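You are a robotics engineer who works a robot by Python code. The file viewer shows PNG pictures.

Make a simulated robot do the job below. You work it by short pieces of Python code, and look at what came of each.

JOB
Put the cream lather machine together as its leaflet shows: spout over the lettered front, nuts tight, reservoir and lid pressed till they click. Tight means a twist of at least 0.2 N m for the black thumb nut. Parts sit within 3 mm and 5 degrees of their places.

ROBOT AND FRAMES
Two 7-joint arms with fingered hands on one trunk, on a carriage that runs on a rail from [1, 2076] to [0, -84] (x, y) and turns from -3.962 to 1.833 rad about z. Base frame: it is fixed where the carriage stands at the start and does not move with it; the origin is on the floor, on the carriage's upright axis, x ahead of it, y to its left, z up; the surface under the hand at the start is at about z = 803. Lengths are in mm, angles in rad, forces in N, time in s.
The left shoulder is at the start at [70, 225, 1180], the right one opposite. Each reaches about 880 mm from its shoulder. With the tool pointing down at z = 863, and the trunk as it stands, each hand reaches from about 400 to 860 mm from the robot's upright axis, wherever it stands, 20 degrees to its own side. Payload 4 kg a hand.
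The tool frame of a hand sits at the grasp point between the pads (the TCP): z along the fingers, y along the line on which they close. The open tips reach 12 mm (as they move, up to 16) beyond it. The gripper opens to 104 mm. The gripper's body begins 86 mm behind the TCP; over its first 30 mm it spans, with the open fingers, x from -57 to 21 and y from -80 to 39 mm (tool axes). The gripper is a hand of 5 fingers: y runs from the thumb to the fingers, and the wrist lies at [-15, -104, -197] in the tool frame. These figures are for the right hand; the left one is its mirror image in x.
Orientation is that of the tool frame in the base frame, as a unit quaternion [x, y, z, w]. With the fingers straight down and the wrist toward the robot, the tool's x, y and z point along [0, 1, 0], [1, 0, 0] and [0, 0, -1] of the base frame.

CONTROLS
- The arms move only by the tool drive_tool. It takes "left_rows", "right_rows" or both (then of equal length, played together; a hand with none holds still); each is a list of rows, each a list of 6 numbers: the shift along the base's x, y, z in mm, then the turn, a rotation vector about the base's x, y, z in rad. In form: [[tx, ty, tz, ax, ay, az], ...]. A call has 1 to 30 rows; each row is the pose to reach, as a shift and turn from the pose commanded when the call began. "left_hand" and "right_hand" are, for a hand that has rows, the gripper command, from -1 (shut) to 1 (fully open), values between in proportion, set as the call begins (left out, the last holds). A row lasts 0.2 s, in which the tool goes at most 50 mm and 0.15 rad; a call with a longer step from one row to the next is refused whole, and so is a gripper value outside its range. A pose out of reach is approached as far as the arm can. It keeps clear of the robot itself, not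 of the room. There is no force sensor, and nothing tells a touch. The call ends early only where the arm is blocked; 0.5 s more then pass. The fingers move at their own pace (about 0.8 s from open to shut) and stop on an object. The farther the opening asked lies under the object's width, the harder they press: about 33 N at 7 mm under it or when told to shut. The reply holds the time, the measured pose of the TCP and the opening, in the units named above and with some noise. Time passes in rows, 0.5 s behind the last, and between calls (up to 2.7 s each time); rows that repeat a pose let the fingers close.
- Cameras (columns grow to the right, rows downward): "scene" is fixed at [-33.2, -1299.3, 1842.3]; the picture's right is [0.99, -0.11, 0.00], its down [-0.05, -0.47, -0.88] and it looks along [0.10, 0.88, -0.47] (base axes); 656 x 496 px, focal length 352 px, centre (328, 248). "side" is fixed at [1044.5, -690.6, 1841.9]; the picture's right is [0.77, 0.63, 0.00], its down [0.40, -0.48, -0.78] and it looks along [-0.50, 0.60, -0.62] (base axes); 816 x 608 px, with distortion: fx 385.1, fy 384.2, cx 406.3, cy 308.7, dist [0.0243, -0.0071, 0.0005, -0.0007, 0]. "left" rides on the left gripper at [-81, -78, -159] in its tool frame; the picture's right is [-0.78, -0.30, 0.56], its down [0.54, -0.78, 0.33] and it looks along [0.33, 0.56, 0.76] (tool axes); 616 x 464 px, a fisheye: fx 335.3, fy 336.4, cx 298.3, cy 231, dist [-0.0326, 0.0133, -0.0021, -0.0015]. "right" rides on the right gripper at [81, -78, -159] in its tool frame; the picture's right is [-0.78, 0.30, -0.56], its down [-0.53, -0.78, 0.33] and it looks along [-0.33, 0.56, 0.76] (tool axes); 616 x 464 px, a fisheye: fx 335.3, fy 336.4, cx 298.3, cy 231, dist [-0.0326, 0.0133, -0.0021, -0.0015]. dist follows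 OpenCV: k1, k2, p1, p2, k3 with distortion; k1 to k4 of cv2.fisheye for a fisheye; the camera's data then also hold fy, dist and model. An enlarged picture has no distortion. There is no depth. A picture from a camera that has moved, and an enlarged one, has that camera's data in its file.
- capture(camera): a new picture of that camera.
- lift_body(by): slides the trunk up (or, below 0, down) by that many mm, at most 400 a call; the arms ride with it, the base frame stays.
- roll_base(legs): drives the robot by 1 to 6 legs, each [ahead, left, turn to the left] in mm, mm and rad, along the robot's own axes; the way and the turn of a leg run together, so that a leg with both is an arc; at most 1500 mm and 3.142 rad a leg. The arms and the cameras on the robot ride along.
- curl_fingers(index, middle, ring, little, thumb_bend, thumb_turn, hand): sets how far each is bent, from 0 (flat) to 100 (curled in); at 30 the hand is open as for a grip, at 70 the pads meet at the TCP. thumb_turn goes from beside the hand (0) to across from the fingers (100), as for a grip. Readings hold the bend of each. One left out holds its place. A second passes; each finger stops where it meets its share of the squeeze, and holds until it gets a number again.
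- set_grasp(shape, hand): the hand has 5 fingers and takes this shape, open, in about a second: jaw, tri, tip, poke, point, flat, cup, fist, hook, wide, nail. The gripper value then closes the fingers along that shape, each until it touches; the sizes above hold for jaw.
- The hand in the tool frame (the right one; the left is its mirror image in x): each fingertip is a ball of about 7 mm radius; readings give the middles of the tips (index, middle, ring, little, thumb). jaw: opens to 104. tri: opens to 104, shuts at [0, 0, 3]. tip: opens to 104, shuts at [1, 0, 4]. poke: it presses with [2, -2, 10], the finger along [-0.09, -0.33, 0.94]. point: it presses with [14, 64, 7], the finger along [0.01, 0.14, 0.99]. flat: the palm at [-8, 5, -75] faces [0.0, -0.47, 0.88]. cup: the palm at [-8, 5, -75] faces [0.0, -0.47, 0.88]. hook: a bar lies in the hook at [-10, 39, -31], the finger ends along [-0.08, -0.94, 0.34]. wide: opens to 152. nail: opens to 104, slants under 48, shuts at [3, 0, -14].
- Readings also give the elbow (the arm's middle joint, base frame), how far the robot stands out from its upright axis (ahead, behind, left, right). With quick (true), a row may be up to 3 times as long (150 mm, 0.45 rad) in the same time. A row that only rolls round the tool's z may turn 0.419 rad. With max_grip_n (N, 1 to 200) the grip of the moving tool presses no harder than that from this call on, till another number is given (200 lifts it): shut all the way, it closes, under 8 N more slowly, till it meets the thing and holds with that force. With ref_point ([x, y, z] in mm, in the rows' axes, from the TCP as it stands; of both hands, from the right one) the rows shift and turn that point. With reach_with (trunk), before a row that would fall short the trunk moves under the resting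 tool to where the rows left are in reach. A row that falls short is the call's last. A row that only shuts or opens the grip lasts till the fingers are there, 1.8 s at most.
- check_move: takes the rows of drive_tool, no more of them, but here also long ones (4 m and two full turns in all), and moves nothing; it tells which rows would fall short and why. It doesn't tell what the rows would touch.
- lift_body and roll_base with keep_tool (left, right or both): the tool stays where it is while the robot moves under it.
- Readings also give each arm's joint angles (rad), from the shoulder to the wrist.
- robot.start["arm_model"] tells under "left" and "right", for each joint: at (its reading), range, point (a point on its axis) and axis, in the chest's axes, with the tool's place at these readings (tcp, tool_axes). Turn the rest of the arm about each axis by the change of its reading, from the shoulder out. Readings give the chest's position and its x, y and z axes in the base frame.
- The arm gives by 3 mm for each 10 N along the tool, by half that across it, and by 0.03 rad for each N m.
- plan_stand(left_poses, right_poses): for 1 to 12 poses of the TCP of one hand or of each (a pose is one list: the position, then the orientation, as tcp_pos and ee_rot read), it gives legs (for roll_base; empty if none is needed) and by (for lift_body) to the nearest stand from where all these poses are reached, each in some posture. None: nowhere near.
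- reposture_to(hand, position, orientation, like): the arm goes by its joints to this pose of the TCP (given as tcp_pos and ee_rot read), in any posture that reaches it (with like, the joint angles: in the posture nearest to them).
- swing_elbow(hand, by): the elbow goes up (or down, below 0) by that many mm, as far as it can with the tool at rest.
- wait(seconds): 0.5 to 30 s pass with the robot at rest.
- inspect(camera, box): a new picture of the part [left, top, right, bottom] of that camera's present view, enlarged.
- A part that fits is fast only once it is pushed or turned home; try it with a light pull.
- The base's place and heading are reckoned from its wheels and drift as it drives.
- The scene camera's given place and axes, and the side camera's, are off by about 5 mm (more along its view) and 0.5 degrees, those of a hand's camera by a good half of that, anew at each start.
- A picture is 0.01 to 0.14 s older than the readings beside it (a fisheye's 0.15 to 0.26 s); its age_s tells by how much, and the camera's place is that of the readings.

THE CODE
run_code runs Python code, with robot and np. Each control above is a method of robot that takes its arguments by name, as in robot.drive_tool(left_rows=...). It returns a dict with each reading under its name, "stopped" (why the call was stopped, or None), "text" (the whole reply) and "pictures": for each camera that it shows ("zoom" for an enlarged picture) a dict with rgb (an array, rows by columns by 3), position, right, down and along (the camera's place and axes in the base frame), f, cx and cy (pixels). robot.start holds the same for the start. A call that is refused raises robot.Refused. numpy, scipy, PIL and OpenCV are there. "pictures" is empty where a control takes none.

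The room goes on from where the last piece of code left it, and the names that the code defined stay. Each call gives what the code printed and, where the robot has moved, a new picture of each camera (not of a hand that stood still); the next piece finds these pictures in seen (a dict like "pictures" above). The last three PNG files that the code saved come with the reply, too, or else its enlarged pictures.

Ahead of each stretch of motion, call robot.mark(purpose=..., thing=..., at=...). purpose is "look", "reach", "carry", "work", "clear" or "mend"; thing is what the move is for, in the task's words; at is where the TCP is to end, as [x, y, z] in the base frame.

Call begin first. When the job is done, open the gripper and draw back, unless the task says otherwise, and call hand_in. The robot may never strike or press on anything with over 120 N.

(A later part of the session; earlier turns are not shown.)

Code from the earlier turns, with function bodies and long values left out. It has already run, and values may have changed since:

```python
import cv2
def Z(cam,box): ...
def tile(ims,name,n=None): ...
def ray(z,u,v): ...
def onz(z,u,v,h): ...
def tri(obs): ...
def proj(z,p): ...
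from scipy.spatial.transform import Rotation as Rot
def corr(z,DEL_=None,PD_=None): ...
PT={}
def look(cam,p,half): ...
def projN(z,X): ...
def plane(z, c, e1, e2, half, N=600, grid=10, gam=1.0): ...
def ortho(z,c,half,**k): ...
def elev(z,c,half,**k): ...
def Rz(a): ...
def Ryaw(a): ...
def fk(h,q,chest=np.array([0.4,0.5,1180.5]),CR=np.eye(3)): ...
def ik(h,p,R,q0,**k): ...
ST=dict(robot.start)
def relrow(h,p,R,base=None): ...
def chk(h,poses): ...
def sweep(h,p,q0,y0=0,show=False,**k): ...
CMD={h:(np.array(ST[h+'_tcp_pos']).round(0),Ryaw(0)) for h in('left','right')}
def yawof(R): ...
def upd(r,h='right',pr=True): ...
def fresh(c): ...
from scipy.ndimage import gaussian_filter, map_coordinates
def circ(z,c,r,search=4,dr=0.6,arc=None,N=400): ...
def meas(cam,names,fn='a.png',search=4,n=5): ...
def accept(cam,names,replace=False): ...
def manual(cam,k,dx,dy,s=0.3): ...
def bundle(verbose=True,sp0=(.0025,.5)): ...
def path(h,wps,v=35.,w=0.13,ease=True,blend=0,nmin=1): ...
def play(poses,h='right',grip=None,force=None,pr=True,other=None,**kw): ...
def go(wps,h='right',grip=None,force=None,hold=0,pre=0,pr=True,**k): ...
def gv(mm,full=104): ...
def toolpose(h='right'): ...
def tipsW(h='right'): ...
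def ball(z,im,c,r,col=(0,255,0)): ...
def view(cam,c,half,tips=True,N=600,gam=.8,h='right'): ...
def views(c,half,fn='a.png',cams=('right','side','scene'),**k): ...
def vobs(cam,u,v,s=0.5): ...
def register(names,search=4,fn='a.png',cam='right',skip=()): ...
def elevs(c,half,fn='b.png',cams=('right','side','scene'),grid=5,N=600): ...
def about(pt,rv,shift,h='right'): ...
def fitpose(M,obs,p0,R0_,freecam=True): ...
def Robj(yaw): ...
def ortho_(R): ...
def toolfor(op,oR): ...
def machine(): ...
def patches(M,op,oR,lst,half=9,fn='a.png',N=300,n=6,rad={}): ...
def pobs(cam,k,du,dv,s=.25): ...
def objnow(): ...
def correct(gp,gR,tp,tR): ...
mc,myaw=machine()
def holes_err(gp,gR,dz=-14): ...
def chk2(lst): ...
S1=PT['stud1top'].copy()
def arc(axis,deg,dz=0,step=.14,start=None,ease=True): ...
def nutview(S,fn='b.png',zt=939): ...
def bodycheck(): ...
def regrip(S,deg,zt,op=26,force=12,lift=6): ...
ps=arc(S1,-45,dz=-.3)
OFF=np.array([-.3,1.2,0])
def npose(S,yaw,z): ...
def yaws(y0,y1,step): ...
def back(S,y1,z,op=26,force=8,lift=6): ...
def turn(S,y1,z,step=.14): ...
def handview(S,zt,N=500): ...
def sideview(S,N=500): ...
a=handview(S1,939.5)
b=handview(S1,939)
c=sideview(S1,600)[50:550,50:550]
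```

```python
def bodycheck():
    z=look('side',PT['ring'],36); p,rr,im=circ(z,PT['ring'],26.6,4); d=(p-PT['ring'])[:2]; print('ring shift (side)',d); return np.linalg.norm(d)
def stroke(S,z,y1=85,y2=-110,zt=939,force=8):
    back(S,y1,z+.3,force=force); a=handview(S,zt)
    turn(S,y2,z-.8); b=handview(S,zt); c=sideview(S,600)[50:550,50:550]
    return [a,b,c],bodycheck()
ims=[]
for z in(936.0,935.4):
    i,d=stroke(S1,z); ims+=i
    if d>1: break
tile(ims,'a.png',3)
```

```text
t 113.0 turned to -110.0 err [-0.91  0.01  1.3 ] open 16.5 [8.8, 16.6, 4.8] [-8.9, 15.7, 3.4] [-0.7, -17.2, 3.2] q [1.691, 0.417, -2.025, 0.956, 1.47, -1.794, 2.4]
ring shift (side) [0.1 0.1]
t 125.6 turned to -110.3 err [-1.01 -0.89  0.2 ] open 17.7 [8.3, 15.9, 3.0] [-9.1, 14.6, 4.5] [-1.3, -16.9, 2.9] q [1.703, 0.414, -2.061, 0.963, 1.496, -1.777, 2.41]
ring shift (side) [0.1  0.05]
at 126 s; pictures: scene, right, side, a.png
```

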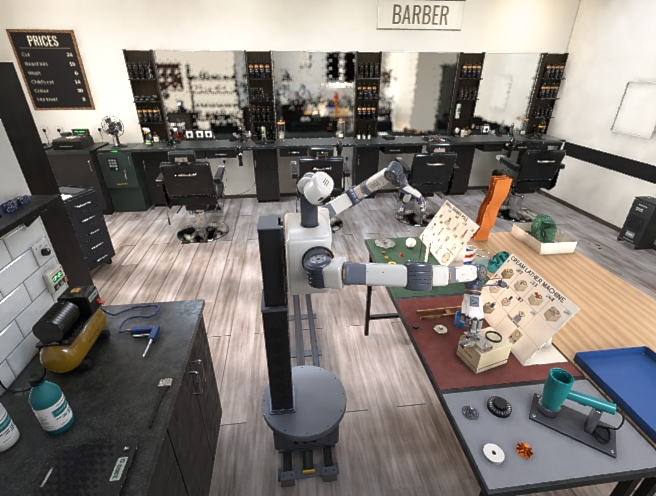

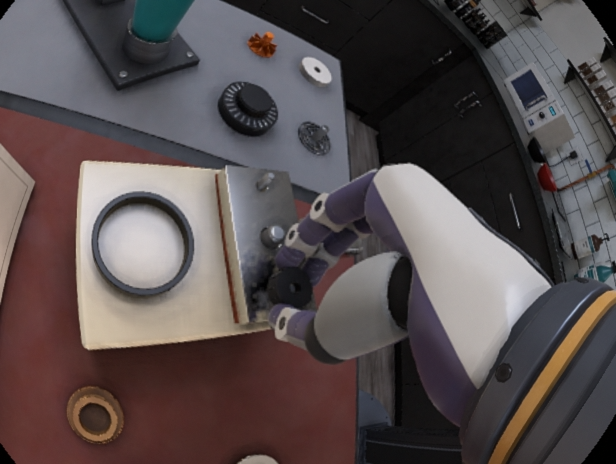

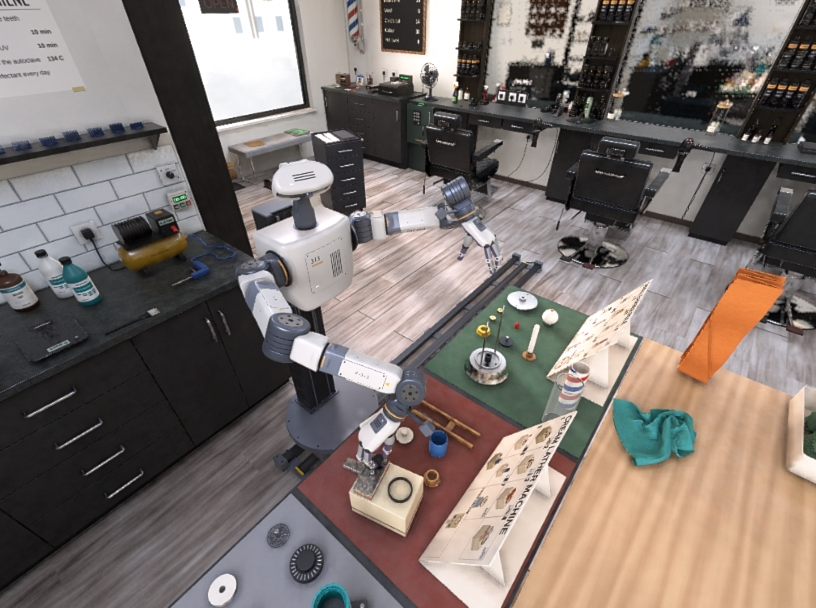

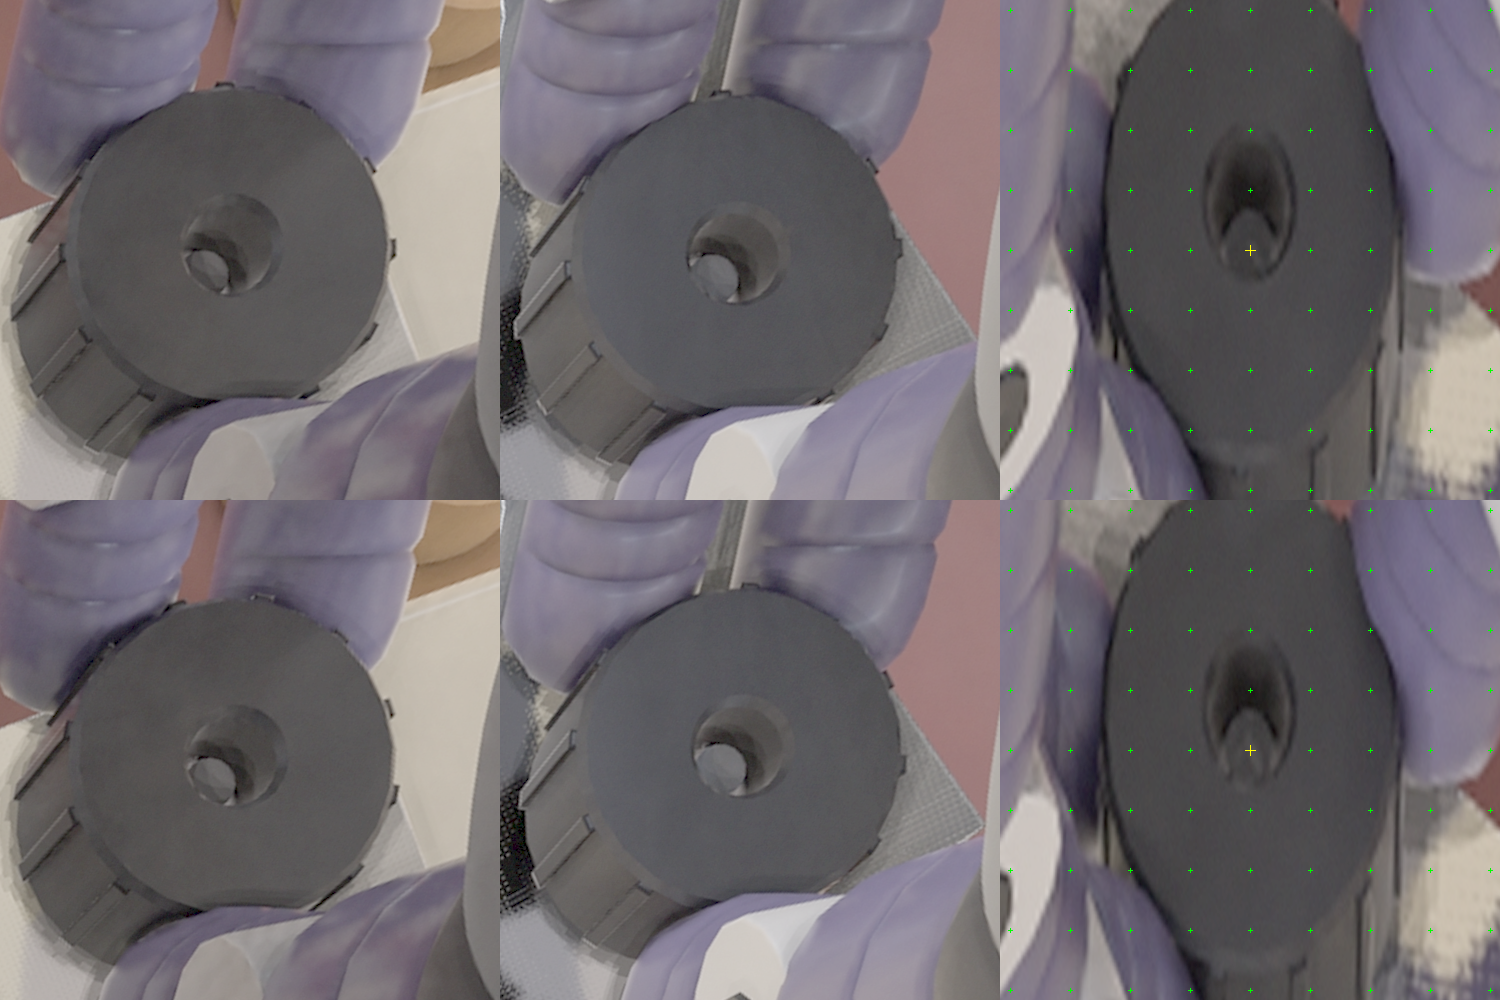

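```python
ims,d=stroke(S1,934.8,zt=938); tile(ims,'a.png',3)
```

```text
t 137.9 turned to -109.8 err [-0.91  0.11 -0.2 ] open 17.3 [8.4, 16.3, 3.5] [-8.9, 15.0, 4.4] [-0.4, -15.5, 3.1] q [1.712, 0.414, -2.073, 0.97, 1.504, -1.77, 2.405]
ring shift (side) [0.1 0.1]
at 138 s; pictures: scene, side, a.png
```

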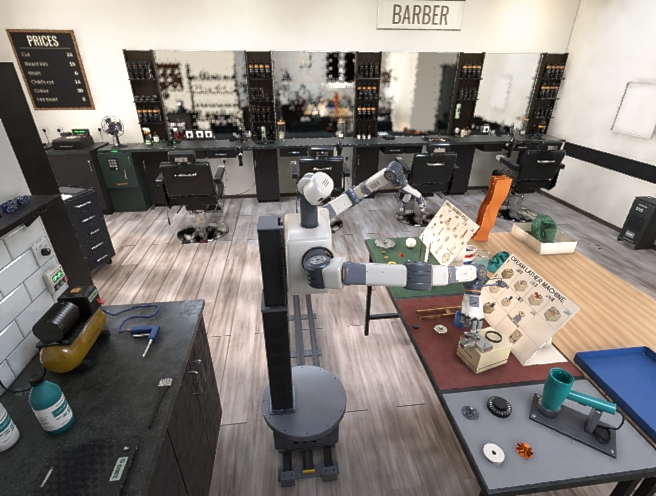

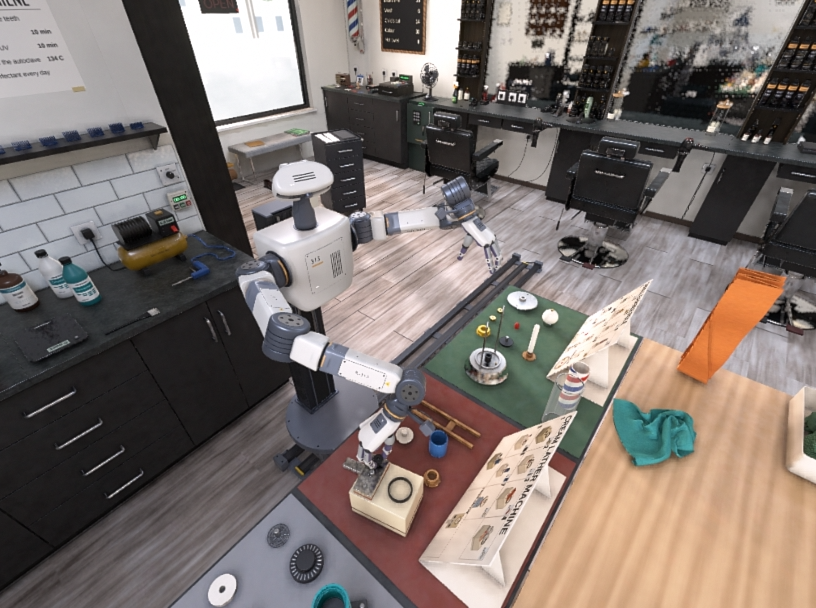

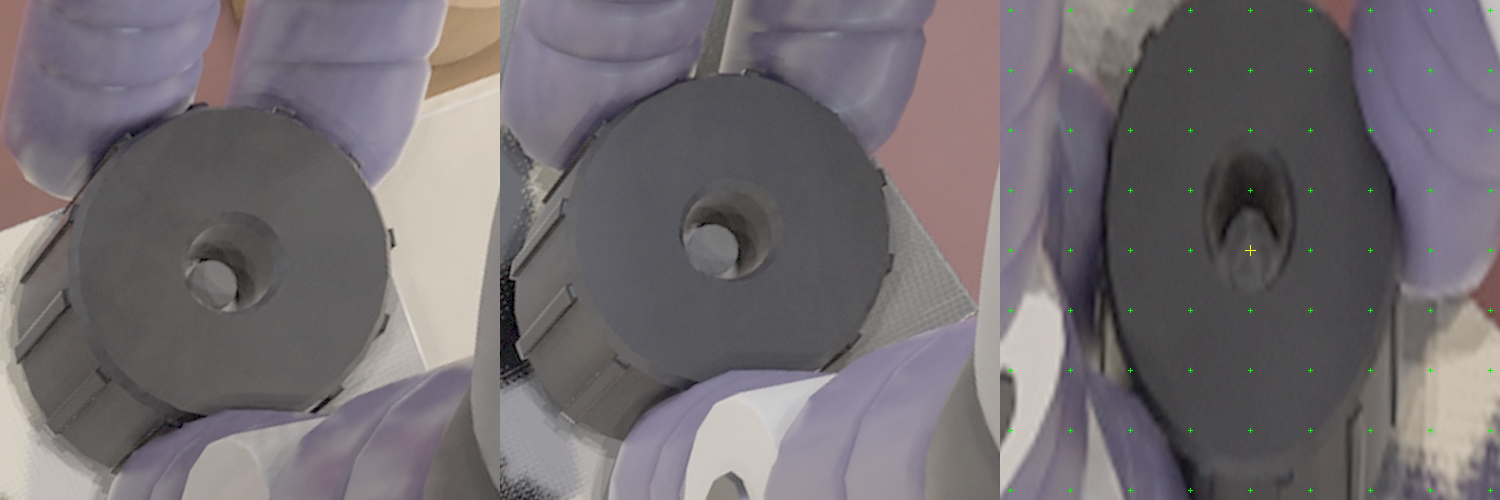

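```python
ims,d=stroke(S1,934.4,zt=937.3); tile(ims,'a.png',3)
```

```text
t 150.7 turned to -109.8 err [-0.01 -0.99  0.6 ] open 18.0 [8.0, 15.8, 3.6] [-9.1, 16.6, 3.7] [-1.2, -16.9, 3.2] q [1.691, 0.428, -2.018, 0.969, 1.461, -1.791, 2.398]
ring shift (side) [0.1  0.05]
at 151 s; pictures: scene, side, a.png
```

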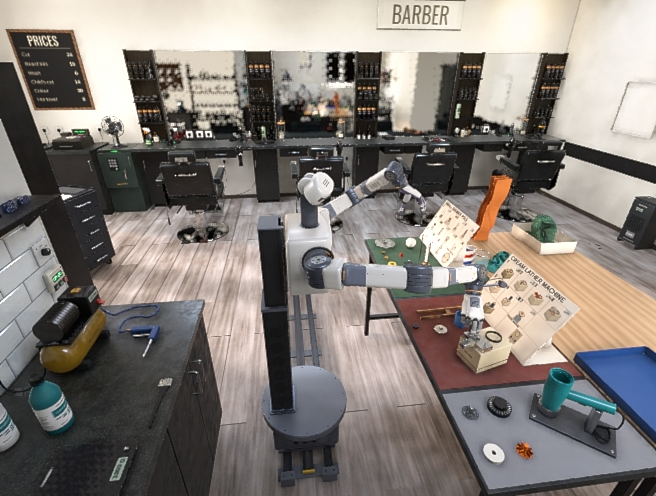

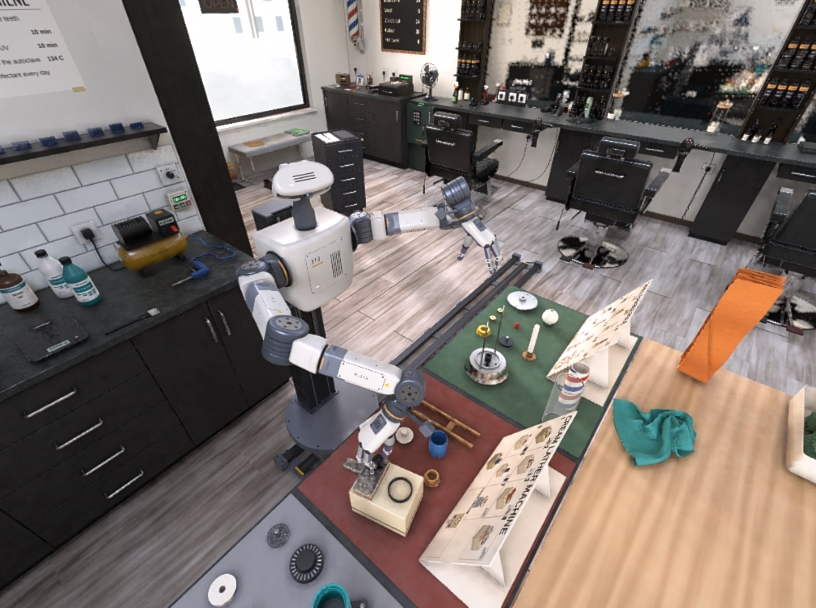

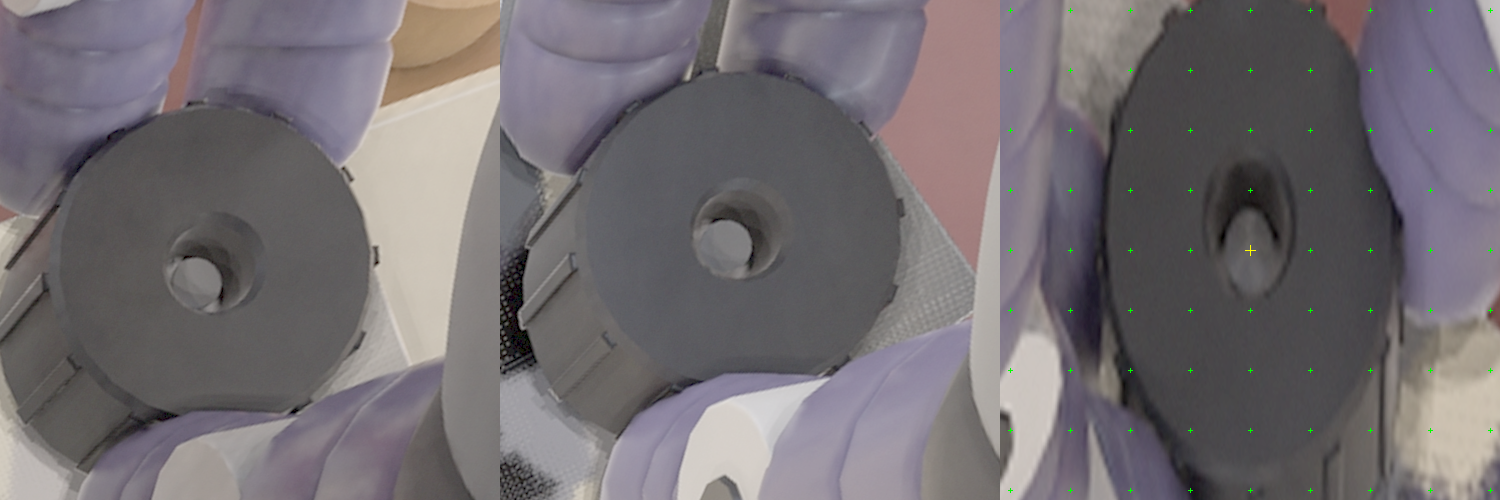

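```python
def ribphase(im,N=500,half=19):
    # centre from the hole / rim, ribs as 12-fold pattern just outside the rim on the far side
    s=N/2/half; g=cv2.cvtColor(im,cv2.COLOR_RGB2GRAY).astype(float); c3=im.astype(float)
    gx=[gaussian_filter(c3[...,k],1.2,order=(0,1)) for k in range(3)];gy=[gaussian_filter(c3[...,k],1.2,order=(1,0)) for k in range(3)]
    t=np.radians(np.linspace(-70,115,60)); best=(0,)
    for r in(11.9,12.1,12.3):
        U,V=np.meshgrid(np.arange(190,310,1.),np.arange(190,310,1.))
        X=U[...,None]+r*s*np.sin(t);Y=V[...,None]-r*s*np.cos(t)
        sc=(sum((map_coordinates(gx[k],[Y,X],order=1)*np.sin(t)-map_coordinates(gy[k],[Y,X],order=1)*np.cos(t))**2 for k in range(3))**.25).mean(-1)
        i=np.unravel_index(sc.argmax(),sc.shape)
        if sc[i]>best[0]: best=(sc[i],U[i],V[i],r)
    _,u,v,r=best
    a=np.arange(-25,125,.5); t=np.radians(a)
    prof=np.mean([map_coordinates(g,[v-(r+d)*s*np.cos(t),u+(r+d)*s*np.sin(t)],order=1) for d in(.25,.35,.45)],0)
    from scipy.ndimage import median_filter
    dip=np.clip(median_filter(prof,41,mode='nearest')-prof,0,None)
    ph=np.degrees(np.angle((dip*np.exp(1j*12*t)).sum()))/12%30
    for k in range(12):
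        q=np.radians(ph+30*k); cv2.circle(im,(int(u+14*s*np.sin(q)),int(v-14*s*np.cos(q))),3,(0,255,0),-1)
    return ph
print([round(ribphase(i.copy()),1) for i in ims[:2]])
back(S1,85,934.3); ims=[handview(S1,936.8)]; ph=[ribphase(ims[0])]
for y in(10,-65,-110):
    turn(S1,y,933.4); ims.append(handview(S1,936.6)); ph.append(ribphase(ims[-1])); d=bodycheck()
    lag=(ph[-2]-ph[-1]+7)%30-7; print('phase',ph,'lag',lag)
    if d>1 or lag>9: break
ims.append(sideview(S1,600)[50:550,50:550]); tile(ims,'a.png',3)
```

```text
[np.float64(26.8), np.float64(20.5)]
t 160.3 turned to 9.8 err [ 0.51 -1.65  1.5 ] open 16.3 [9.2, 15.0, 3.6] [-9.4, 16.3, 3.2] [-0.1, -16.1, 2.9] q [1.847, 0.963, -2.115, 1.55, 1.41, -0.672, 0.541]
ring shift (side) [0.1  0.05]
phase [np.float64(7.327462709940747), np.float64(0.6021629852344412)] lag 6.725299724706305
t 162.7 turned to -65.2 err [ 0.41  0.22 -0.6 ] open 18.9 [9.4, 15.6, 2.7] [-9.4, 15.3, 3.1] [-0.1, -16.1, 2.9] q [1.787, 0.653, -2.073, 1.429, 1.183, -1.454, 1.972]
ring shift (side) [0.1  0.05]
phase [np.float64(7.327462709940747), np.float64(0.6021629852344412), np.float64(26.939058248440723)] lag 3.6631047367937164
t 164.4 turned to -109.9 err [ 0.09 -0.19  0.9 ] open 18.2 [9.4, 15.6, 2.7] [-9.2, 15.2, 4.4] [-0.1, -16.1, 2.9] q [1.674, 0.428, -1.988, 0.963, 1.435, -1.805, 2.4]
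ring shift (side) [0.1  0.05]
phase [np.float64(7.327462709940747), np.float64(0.6021629852344412), np.float64(26.939058248440723), np.float64(23.485779599743676)] lag 3.4532786486970473
at 164 s; pictures: scene, side, a.png
```

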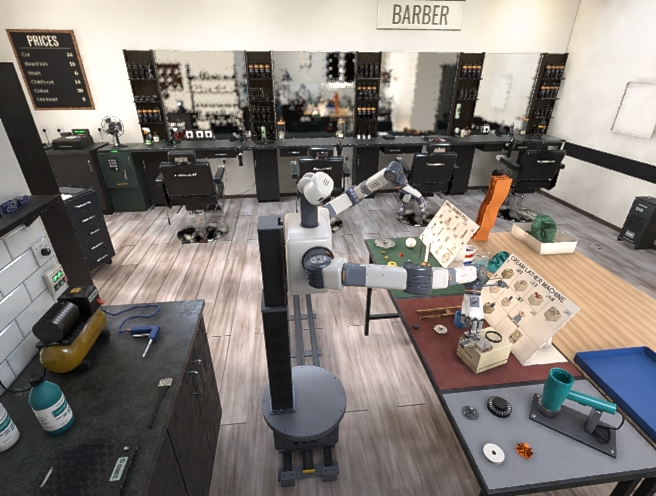

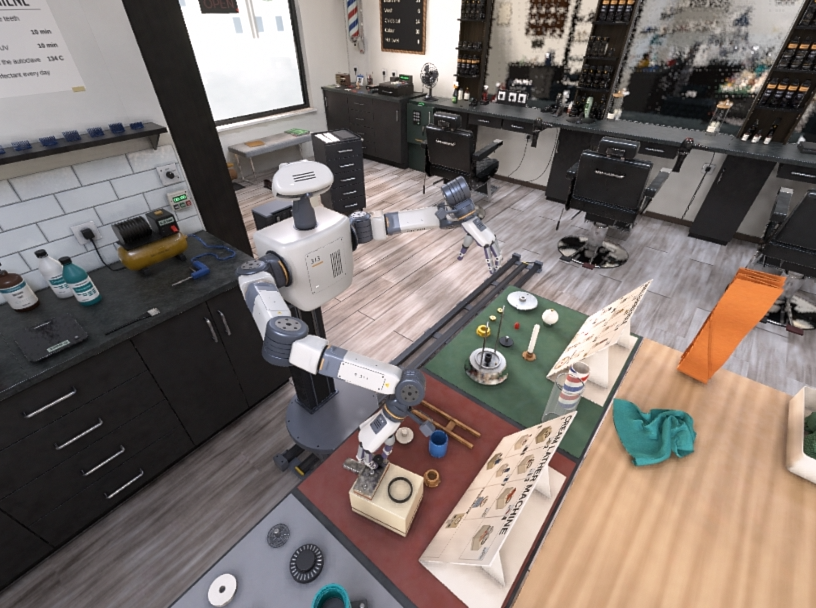

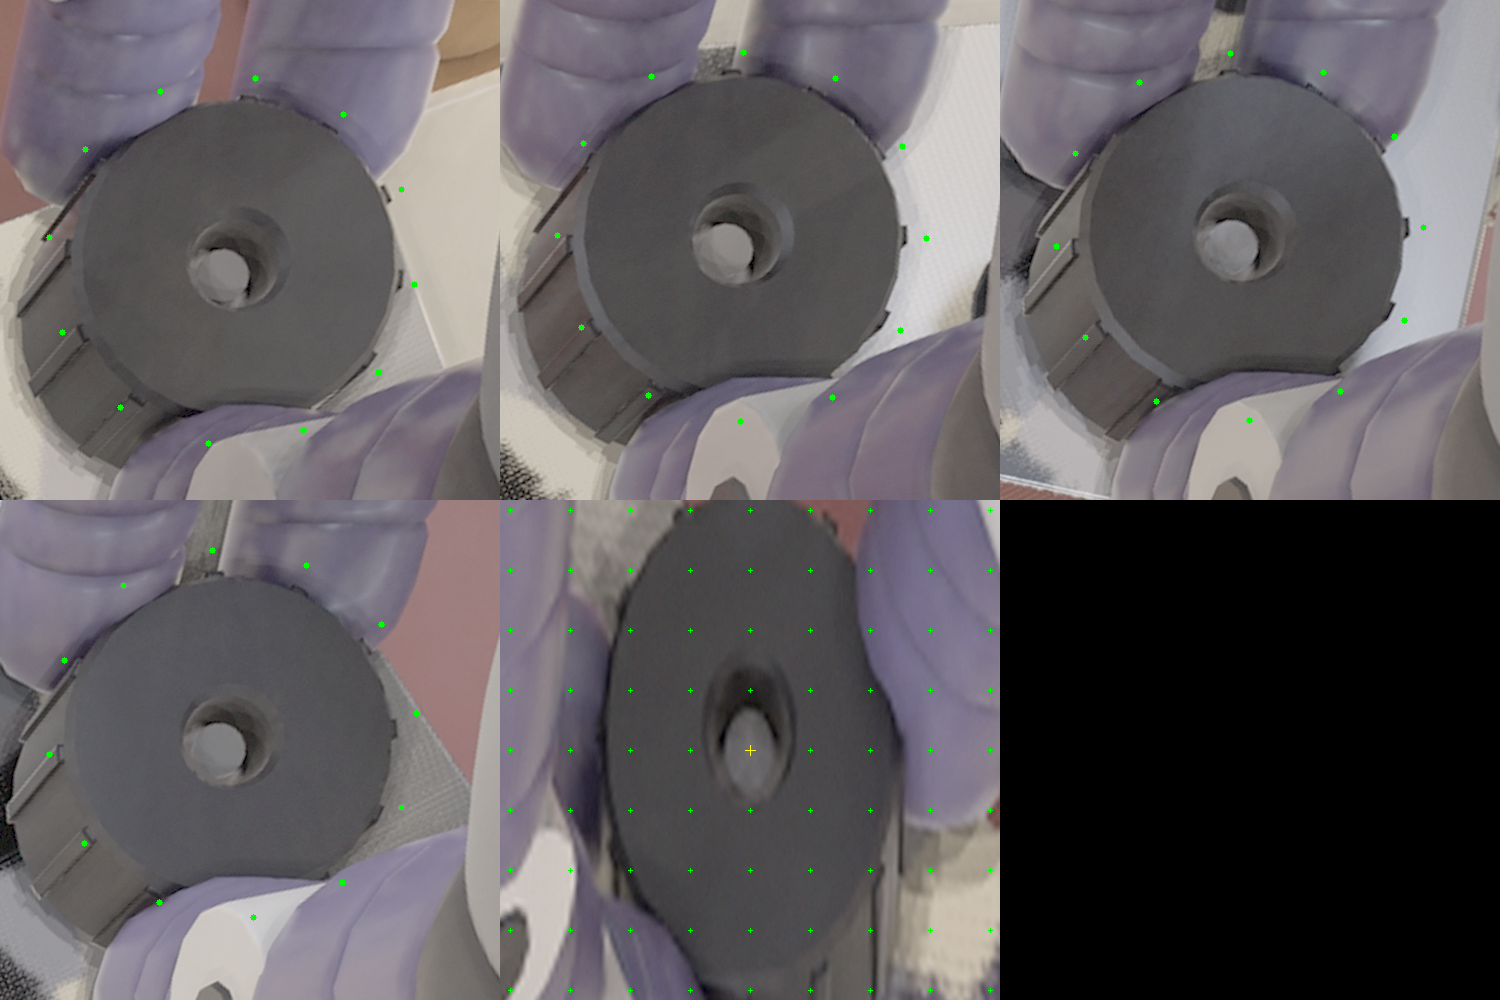

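```python
def parts(S,z,zt,y1=85,ys=(40,-35,-110),force=8,doback=True,lim=9):
    if doback: back(S,y1,z+.6,force=force)
    ims=[handview(S,zt)]; ph=[ribphase(ims[0])]
    for y in ys:
        turn(S,y,z); ims.append(handview(S,zt)); ph.append(ribphase(ims[-1])); d=bodycheck()
        lag=(ph[-2]-ph[-1]+5)%30-5; print('phase',np.round(ph,1),'lag %.1f'%lag)
        if d>1 or lag>lim or lag<-2.5: break
    ims.append(sideview(S,600)[50:550,50:550]); tile(ims,'a.png',3)
parts(S1,933.2,936.4)
```

```text
t 173.5 turned to 39.9 err [0.29 0.88 0.8 ] open 17.5 [9.3, 15.4, 4.4] [-9.3, 16.1, 4.6] [-1.9, -17.2, 2.6] q [1.693, 0.969, -1.909, 1.346, 1.993, -0.759, -0.499]
ring shift (side) [0.15 0.05]
phase [11.6  6.1] lag 5.5
t 175.8 turned to -34.7 err [1.59 0.5  0.8 ] open 17.5 [8.1, 15.5, 3.7] [-7.9, 15.7, 3.9] [-1.8, -16.2, 2.9] q [1.822, 0.813, -2.093, 1.593, 1.049, -1.152, 1.58]
ring shift (side) [0.2 0. ]
phase [11.6  6.1 17.3] lag 18.9
at 176 s; pictures: scene, right, side, a.png
```

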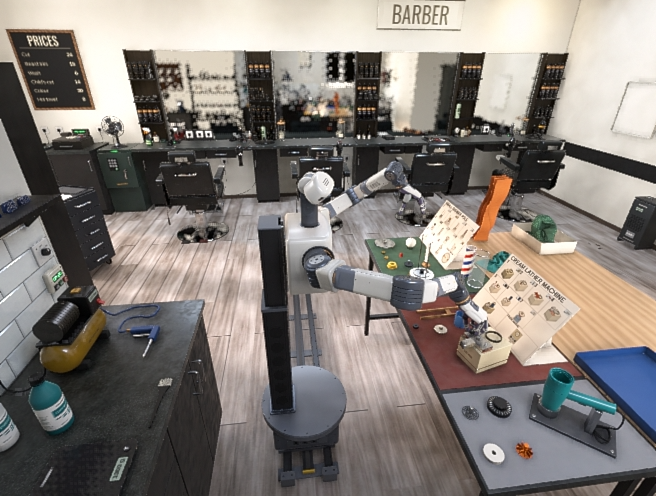

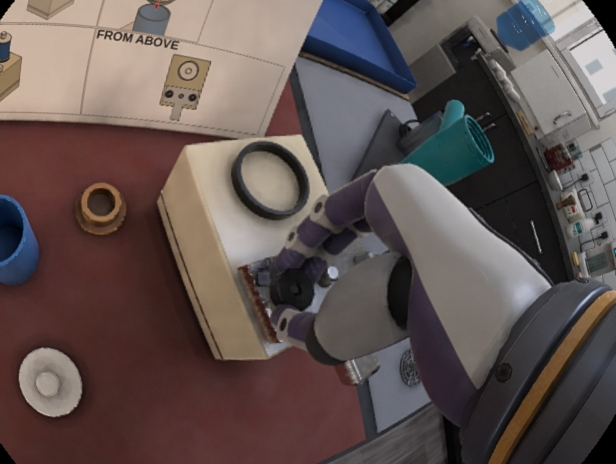

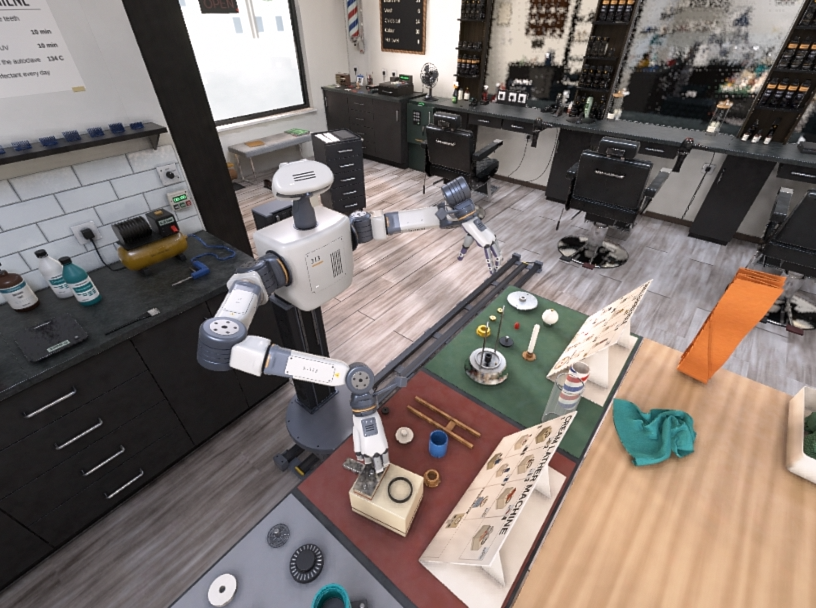

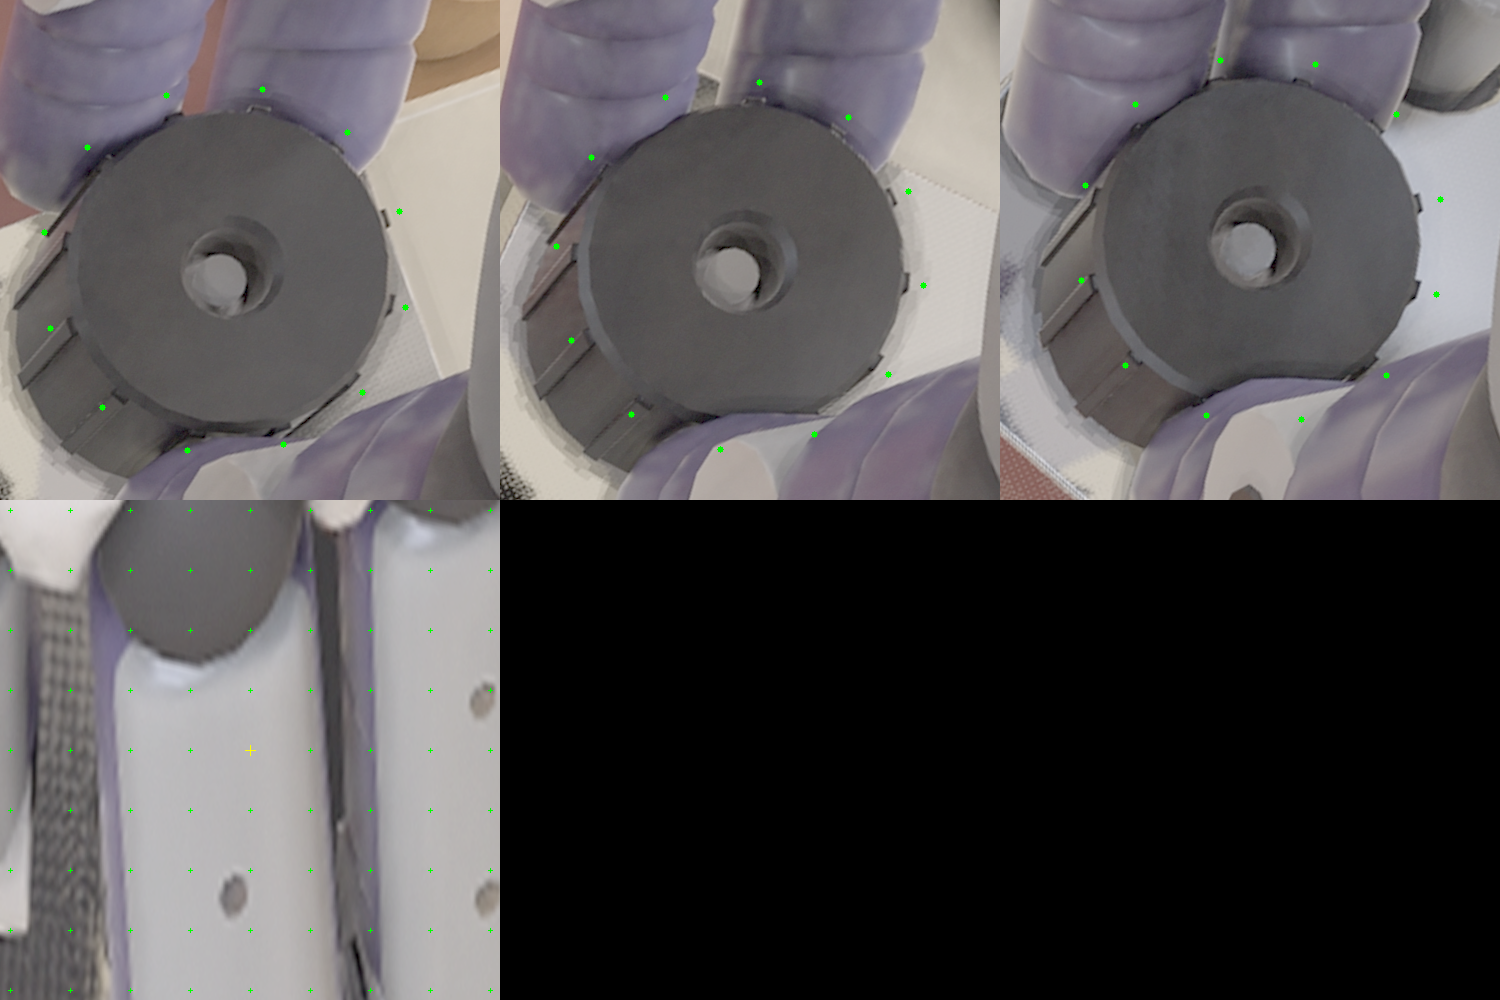

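```python
def tighten(S,z,zt,ys,force=22):
    play([CMD['right']],grip=-1,force=force,pr=False)
    ims=[handview(S,zt)]; ph=[ribphase(ims[0])]; y0=yawof(CMD['right'][1])
    for y in ys:
        turn(S,y,z,step=.1); ims.append(handview(S,zt)); ph.append(ribphase(ims[-1])); d=bodycheck()
        lag=(ph[-2]-ph[-1]+4)%30-4; print('phase',np.round(ph,1),'lag %.1f of %.1f'%(lag,y0-y),'twist %.2f deg'%(yawof(toolpose()[1])-y))
        if d>1 or lag>.8*(y0-y): break
        y0=y
    tile(ims,'a.png',3)
tighten(S1,933.0,936.4,(-55,-75))
```

```text
t 178.0 turned to -54.6 err [0.02 0.08 0.5 ] open 16.0 [8.8, 14.7, 2.0] [-10.1, 13.8, 4.1] [-1.2, -14.7, 2.2] q [1.806, 0.705, -2.084, 1.501, 1.126, -1.36, 1.852]
ring shift (side) [0.1  0.05]
phase [18.6 14.6] lag 4.1 of 20.0 twist 0.38 deg
t 179.3 turned to -74.5 err [-0.4 -0.7  0.5] open 16.0 [8.1, 13.2, 3.7] [-9.3, 14.2, 3.5] [-2.2, -14.8, 2.1] q [1.772, 0.602, -2.063, 1.356, 1.232, -1.538, 2.082]
ring shift (side) [0.15 0.  ]
phase [18.6 14.6  4.4] lag 10.1 of 20.0 twist 0.51 deg
at 179 s; pictures: scene, right, side, a.png
```

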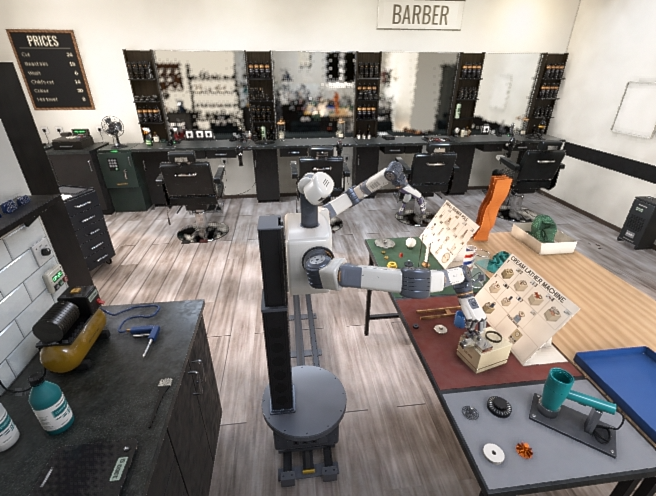

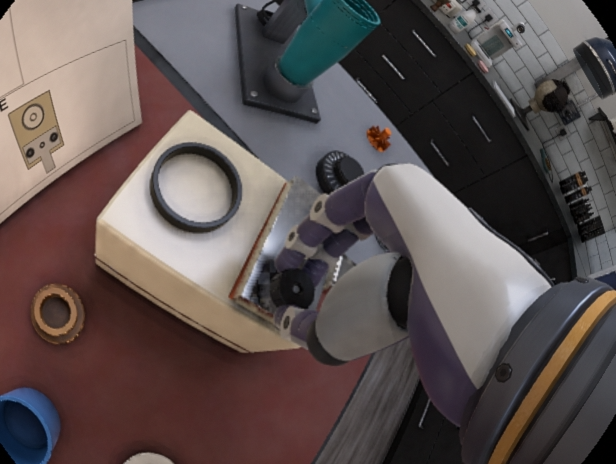

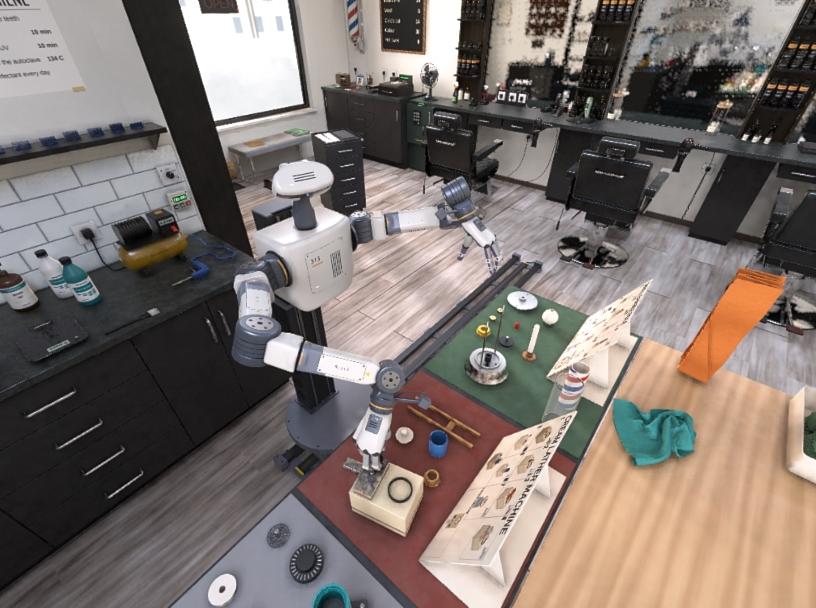

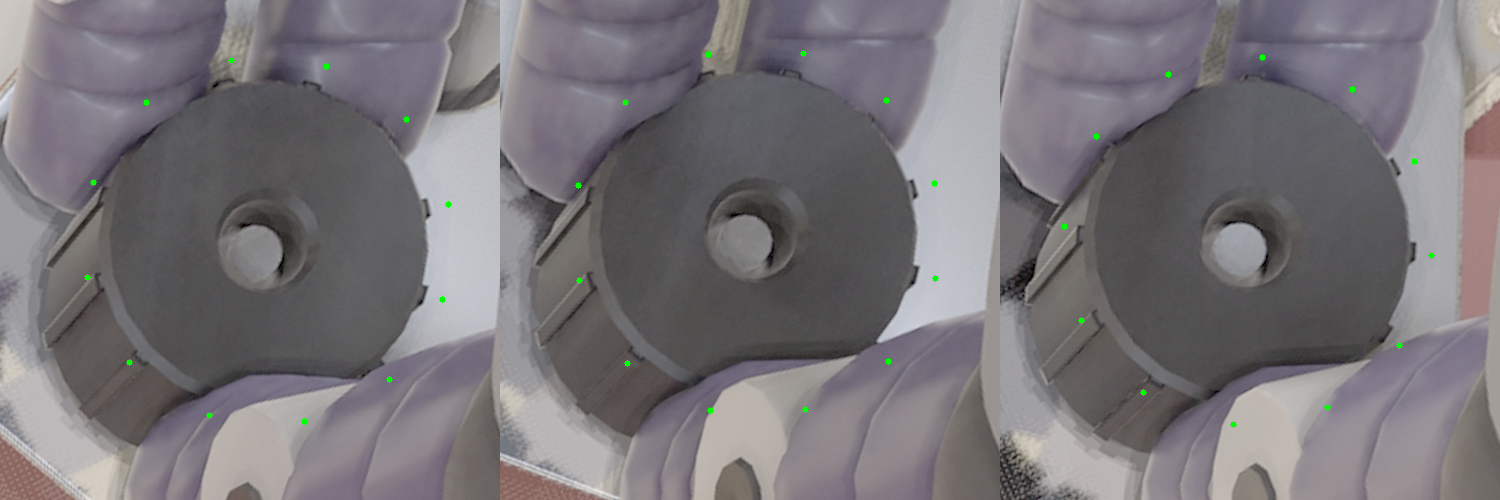

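```python
tighten(S1,933.0,936.4,(-95,-112),force=30)
```

```text
t 181.4 turned to -94.5 err [-2.22  2.76 -1.8 ] open 12.6 [8.7, 15.3, 4.0] [-10.3, 7.9, 0.1] [-6.8, -11.0, 0.5] q [1.71, 0.503, -2.011, 1.157, 1.342, -1.707, 2.274]
ring shift (side) [1.8 0.9]
phase [ 1.8 14. ] lag 17.8 of 20.0 twist 0.53 deg
at 181 s; pictures: scene, right, side, a.png
```

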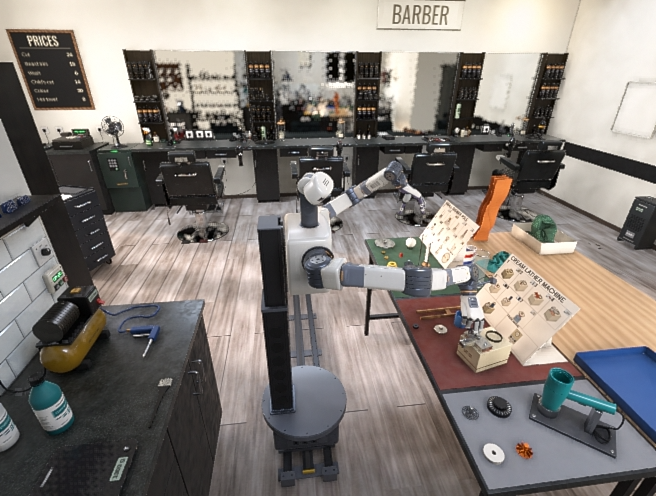

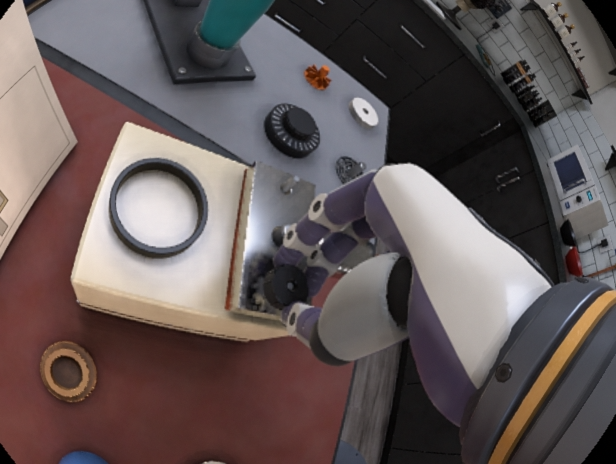

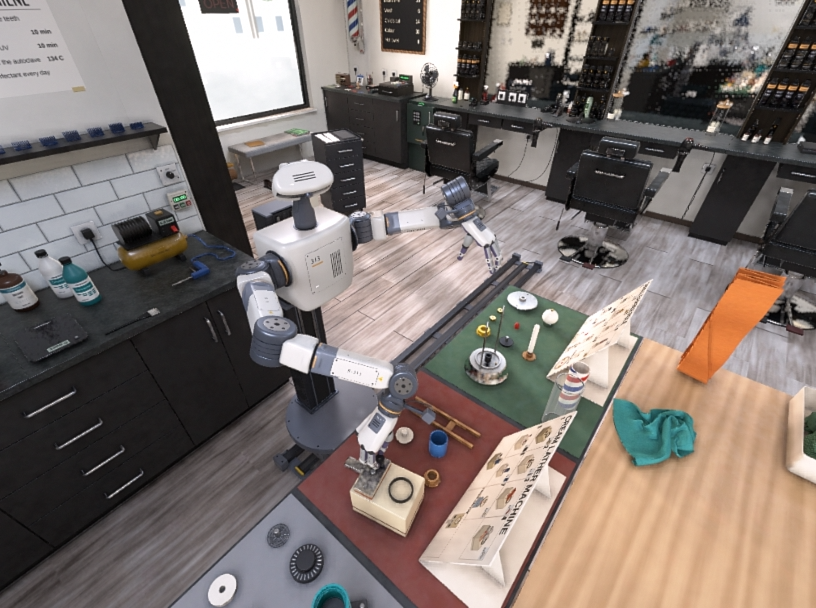

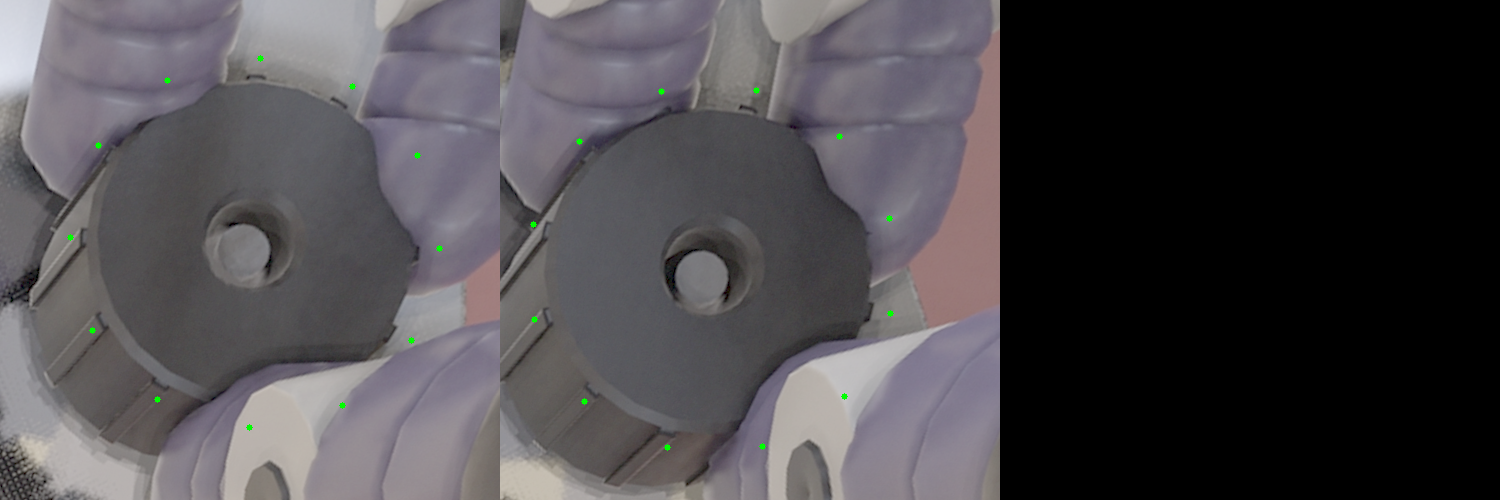

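```python
robot.mark(purpose='clear',thing='black thumb nut',at=[610,-290,975])
before=fresh('right')
p,R=CMD['right']
play([(p,R),(p+[0,0,1],R),(p+[0,0,2],R)],grip=gv(25),force=12)
after=fresh('right')
def camrot(a,b):
    # rotation of the camera between two pictures, from far features
    ga,gb=[cv2.cvtColor(x['rgb'],cv2.COLOR_RGB2GRAY) for x in(a,b)]
    m=np.zeros_like(ga); m[10:190,400:600]=255; m[100:280,500:606]=255
    cv2.fillPoly(m,[np.array([[370,150],[440,165],[560,275],[616,270],[616,464],[300,464]])],0)
    p0=cv2.goodFeaturesToTrack(ga,200,.02,5,mask=m); p1,st,_=cv2.calcOpticalFlowPyrLK(ga,gb,p0,None,winSize=(15,15))
    A=np.array([ray(a,*q)[1] for q in p0[st[:,0]==1,0]]);B=np.array([ray(a,*q)[1] for q in p1[st[:,0]==1,0]])
    for it in range(3):
        r,_=Rot.align_vectors(A,B); e=np.linalg.norm(r.apply(B)-A,axis=1); k=e<max(np.median(e)*2,1e-4); A,B=A[k],B[k]
    return r.as_rotvec(),len(A),np.median(e)
rv,n,e=camrot(before,after);print('spring back (mrad)',rv*1000,n,e*1000)
go([(p+[0,0,30],R),([615,-290,975],-70)],v=25,blend=.5,hold=1)
fresh('right')
views(mc+[0,0,-10],70,'b.png',tips=False)
meas('side',['stud2top','ring'],'a.png',search=5)
meas('scene',['ring'],'c.png',search=5)
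```

```text
t 183.1 stopped None tcp [651.4, -326.1, 936.1] yaw -94.8 z [0.002, -0.002, -1.0] open 25.2 tri
 tips [[8.7, 20.7, 3.9], [-9.1, 20.0, 4.7], [-25.0, -6.7, -55.7], [-37.2, -8.0, -61.7], [0.5, -21.2, 2.7]] bend [60.0, 60.0, 95.0, 97.0, 61.0, 100.0]
 q [1.714, 0.503, -2.007, 1.147, 1.342, -1.709, 2.269] elbow [371.8, -373.6, 1214.2] chest [0.4, 0.6, 1179.2]
 err [ 0.78 -0.44  1.1 ] [-2.09 -1.91  3.23]
spring back (mrad) [-1.06 -2.   -8.12] 172 0.4060149955589493
t 184.8 stopped None tcp [614.6, -289.0, 974.4] yaw -70.0 z [0.003, 0.005, -1.0] open 23.9 tri
 tips [[9.3, 18.6, 3.3], [-9.1, 20.0, 4.7], [-25.6, -6.9, -55.2], [-37.2, -8.0, -61.7], [0.5, -21.2, 2.7]] bend [60.0, 60.0, 95.0, 97.0, 61.0, 100.0]
 q [1.862, 0.644, -2.026, 1.571, 1.25, -1.627, 2.126] elbow [344.1, -414.9, 1255.1] chest [0.6, 1.3, 1179.9]
 err [-0.4  1.  -0.6] [ 4.63 -3.24  0.63]
stud2top [0.4  2.75] r 2.10; ring [1.85 0.9 ] r 26.50; 
ring [1.7  0.75] r 26.60;
at 185 s; pictures: scene, right, side, b.png, a.png, c.png
```

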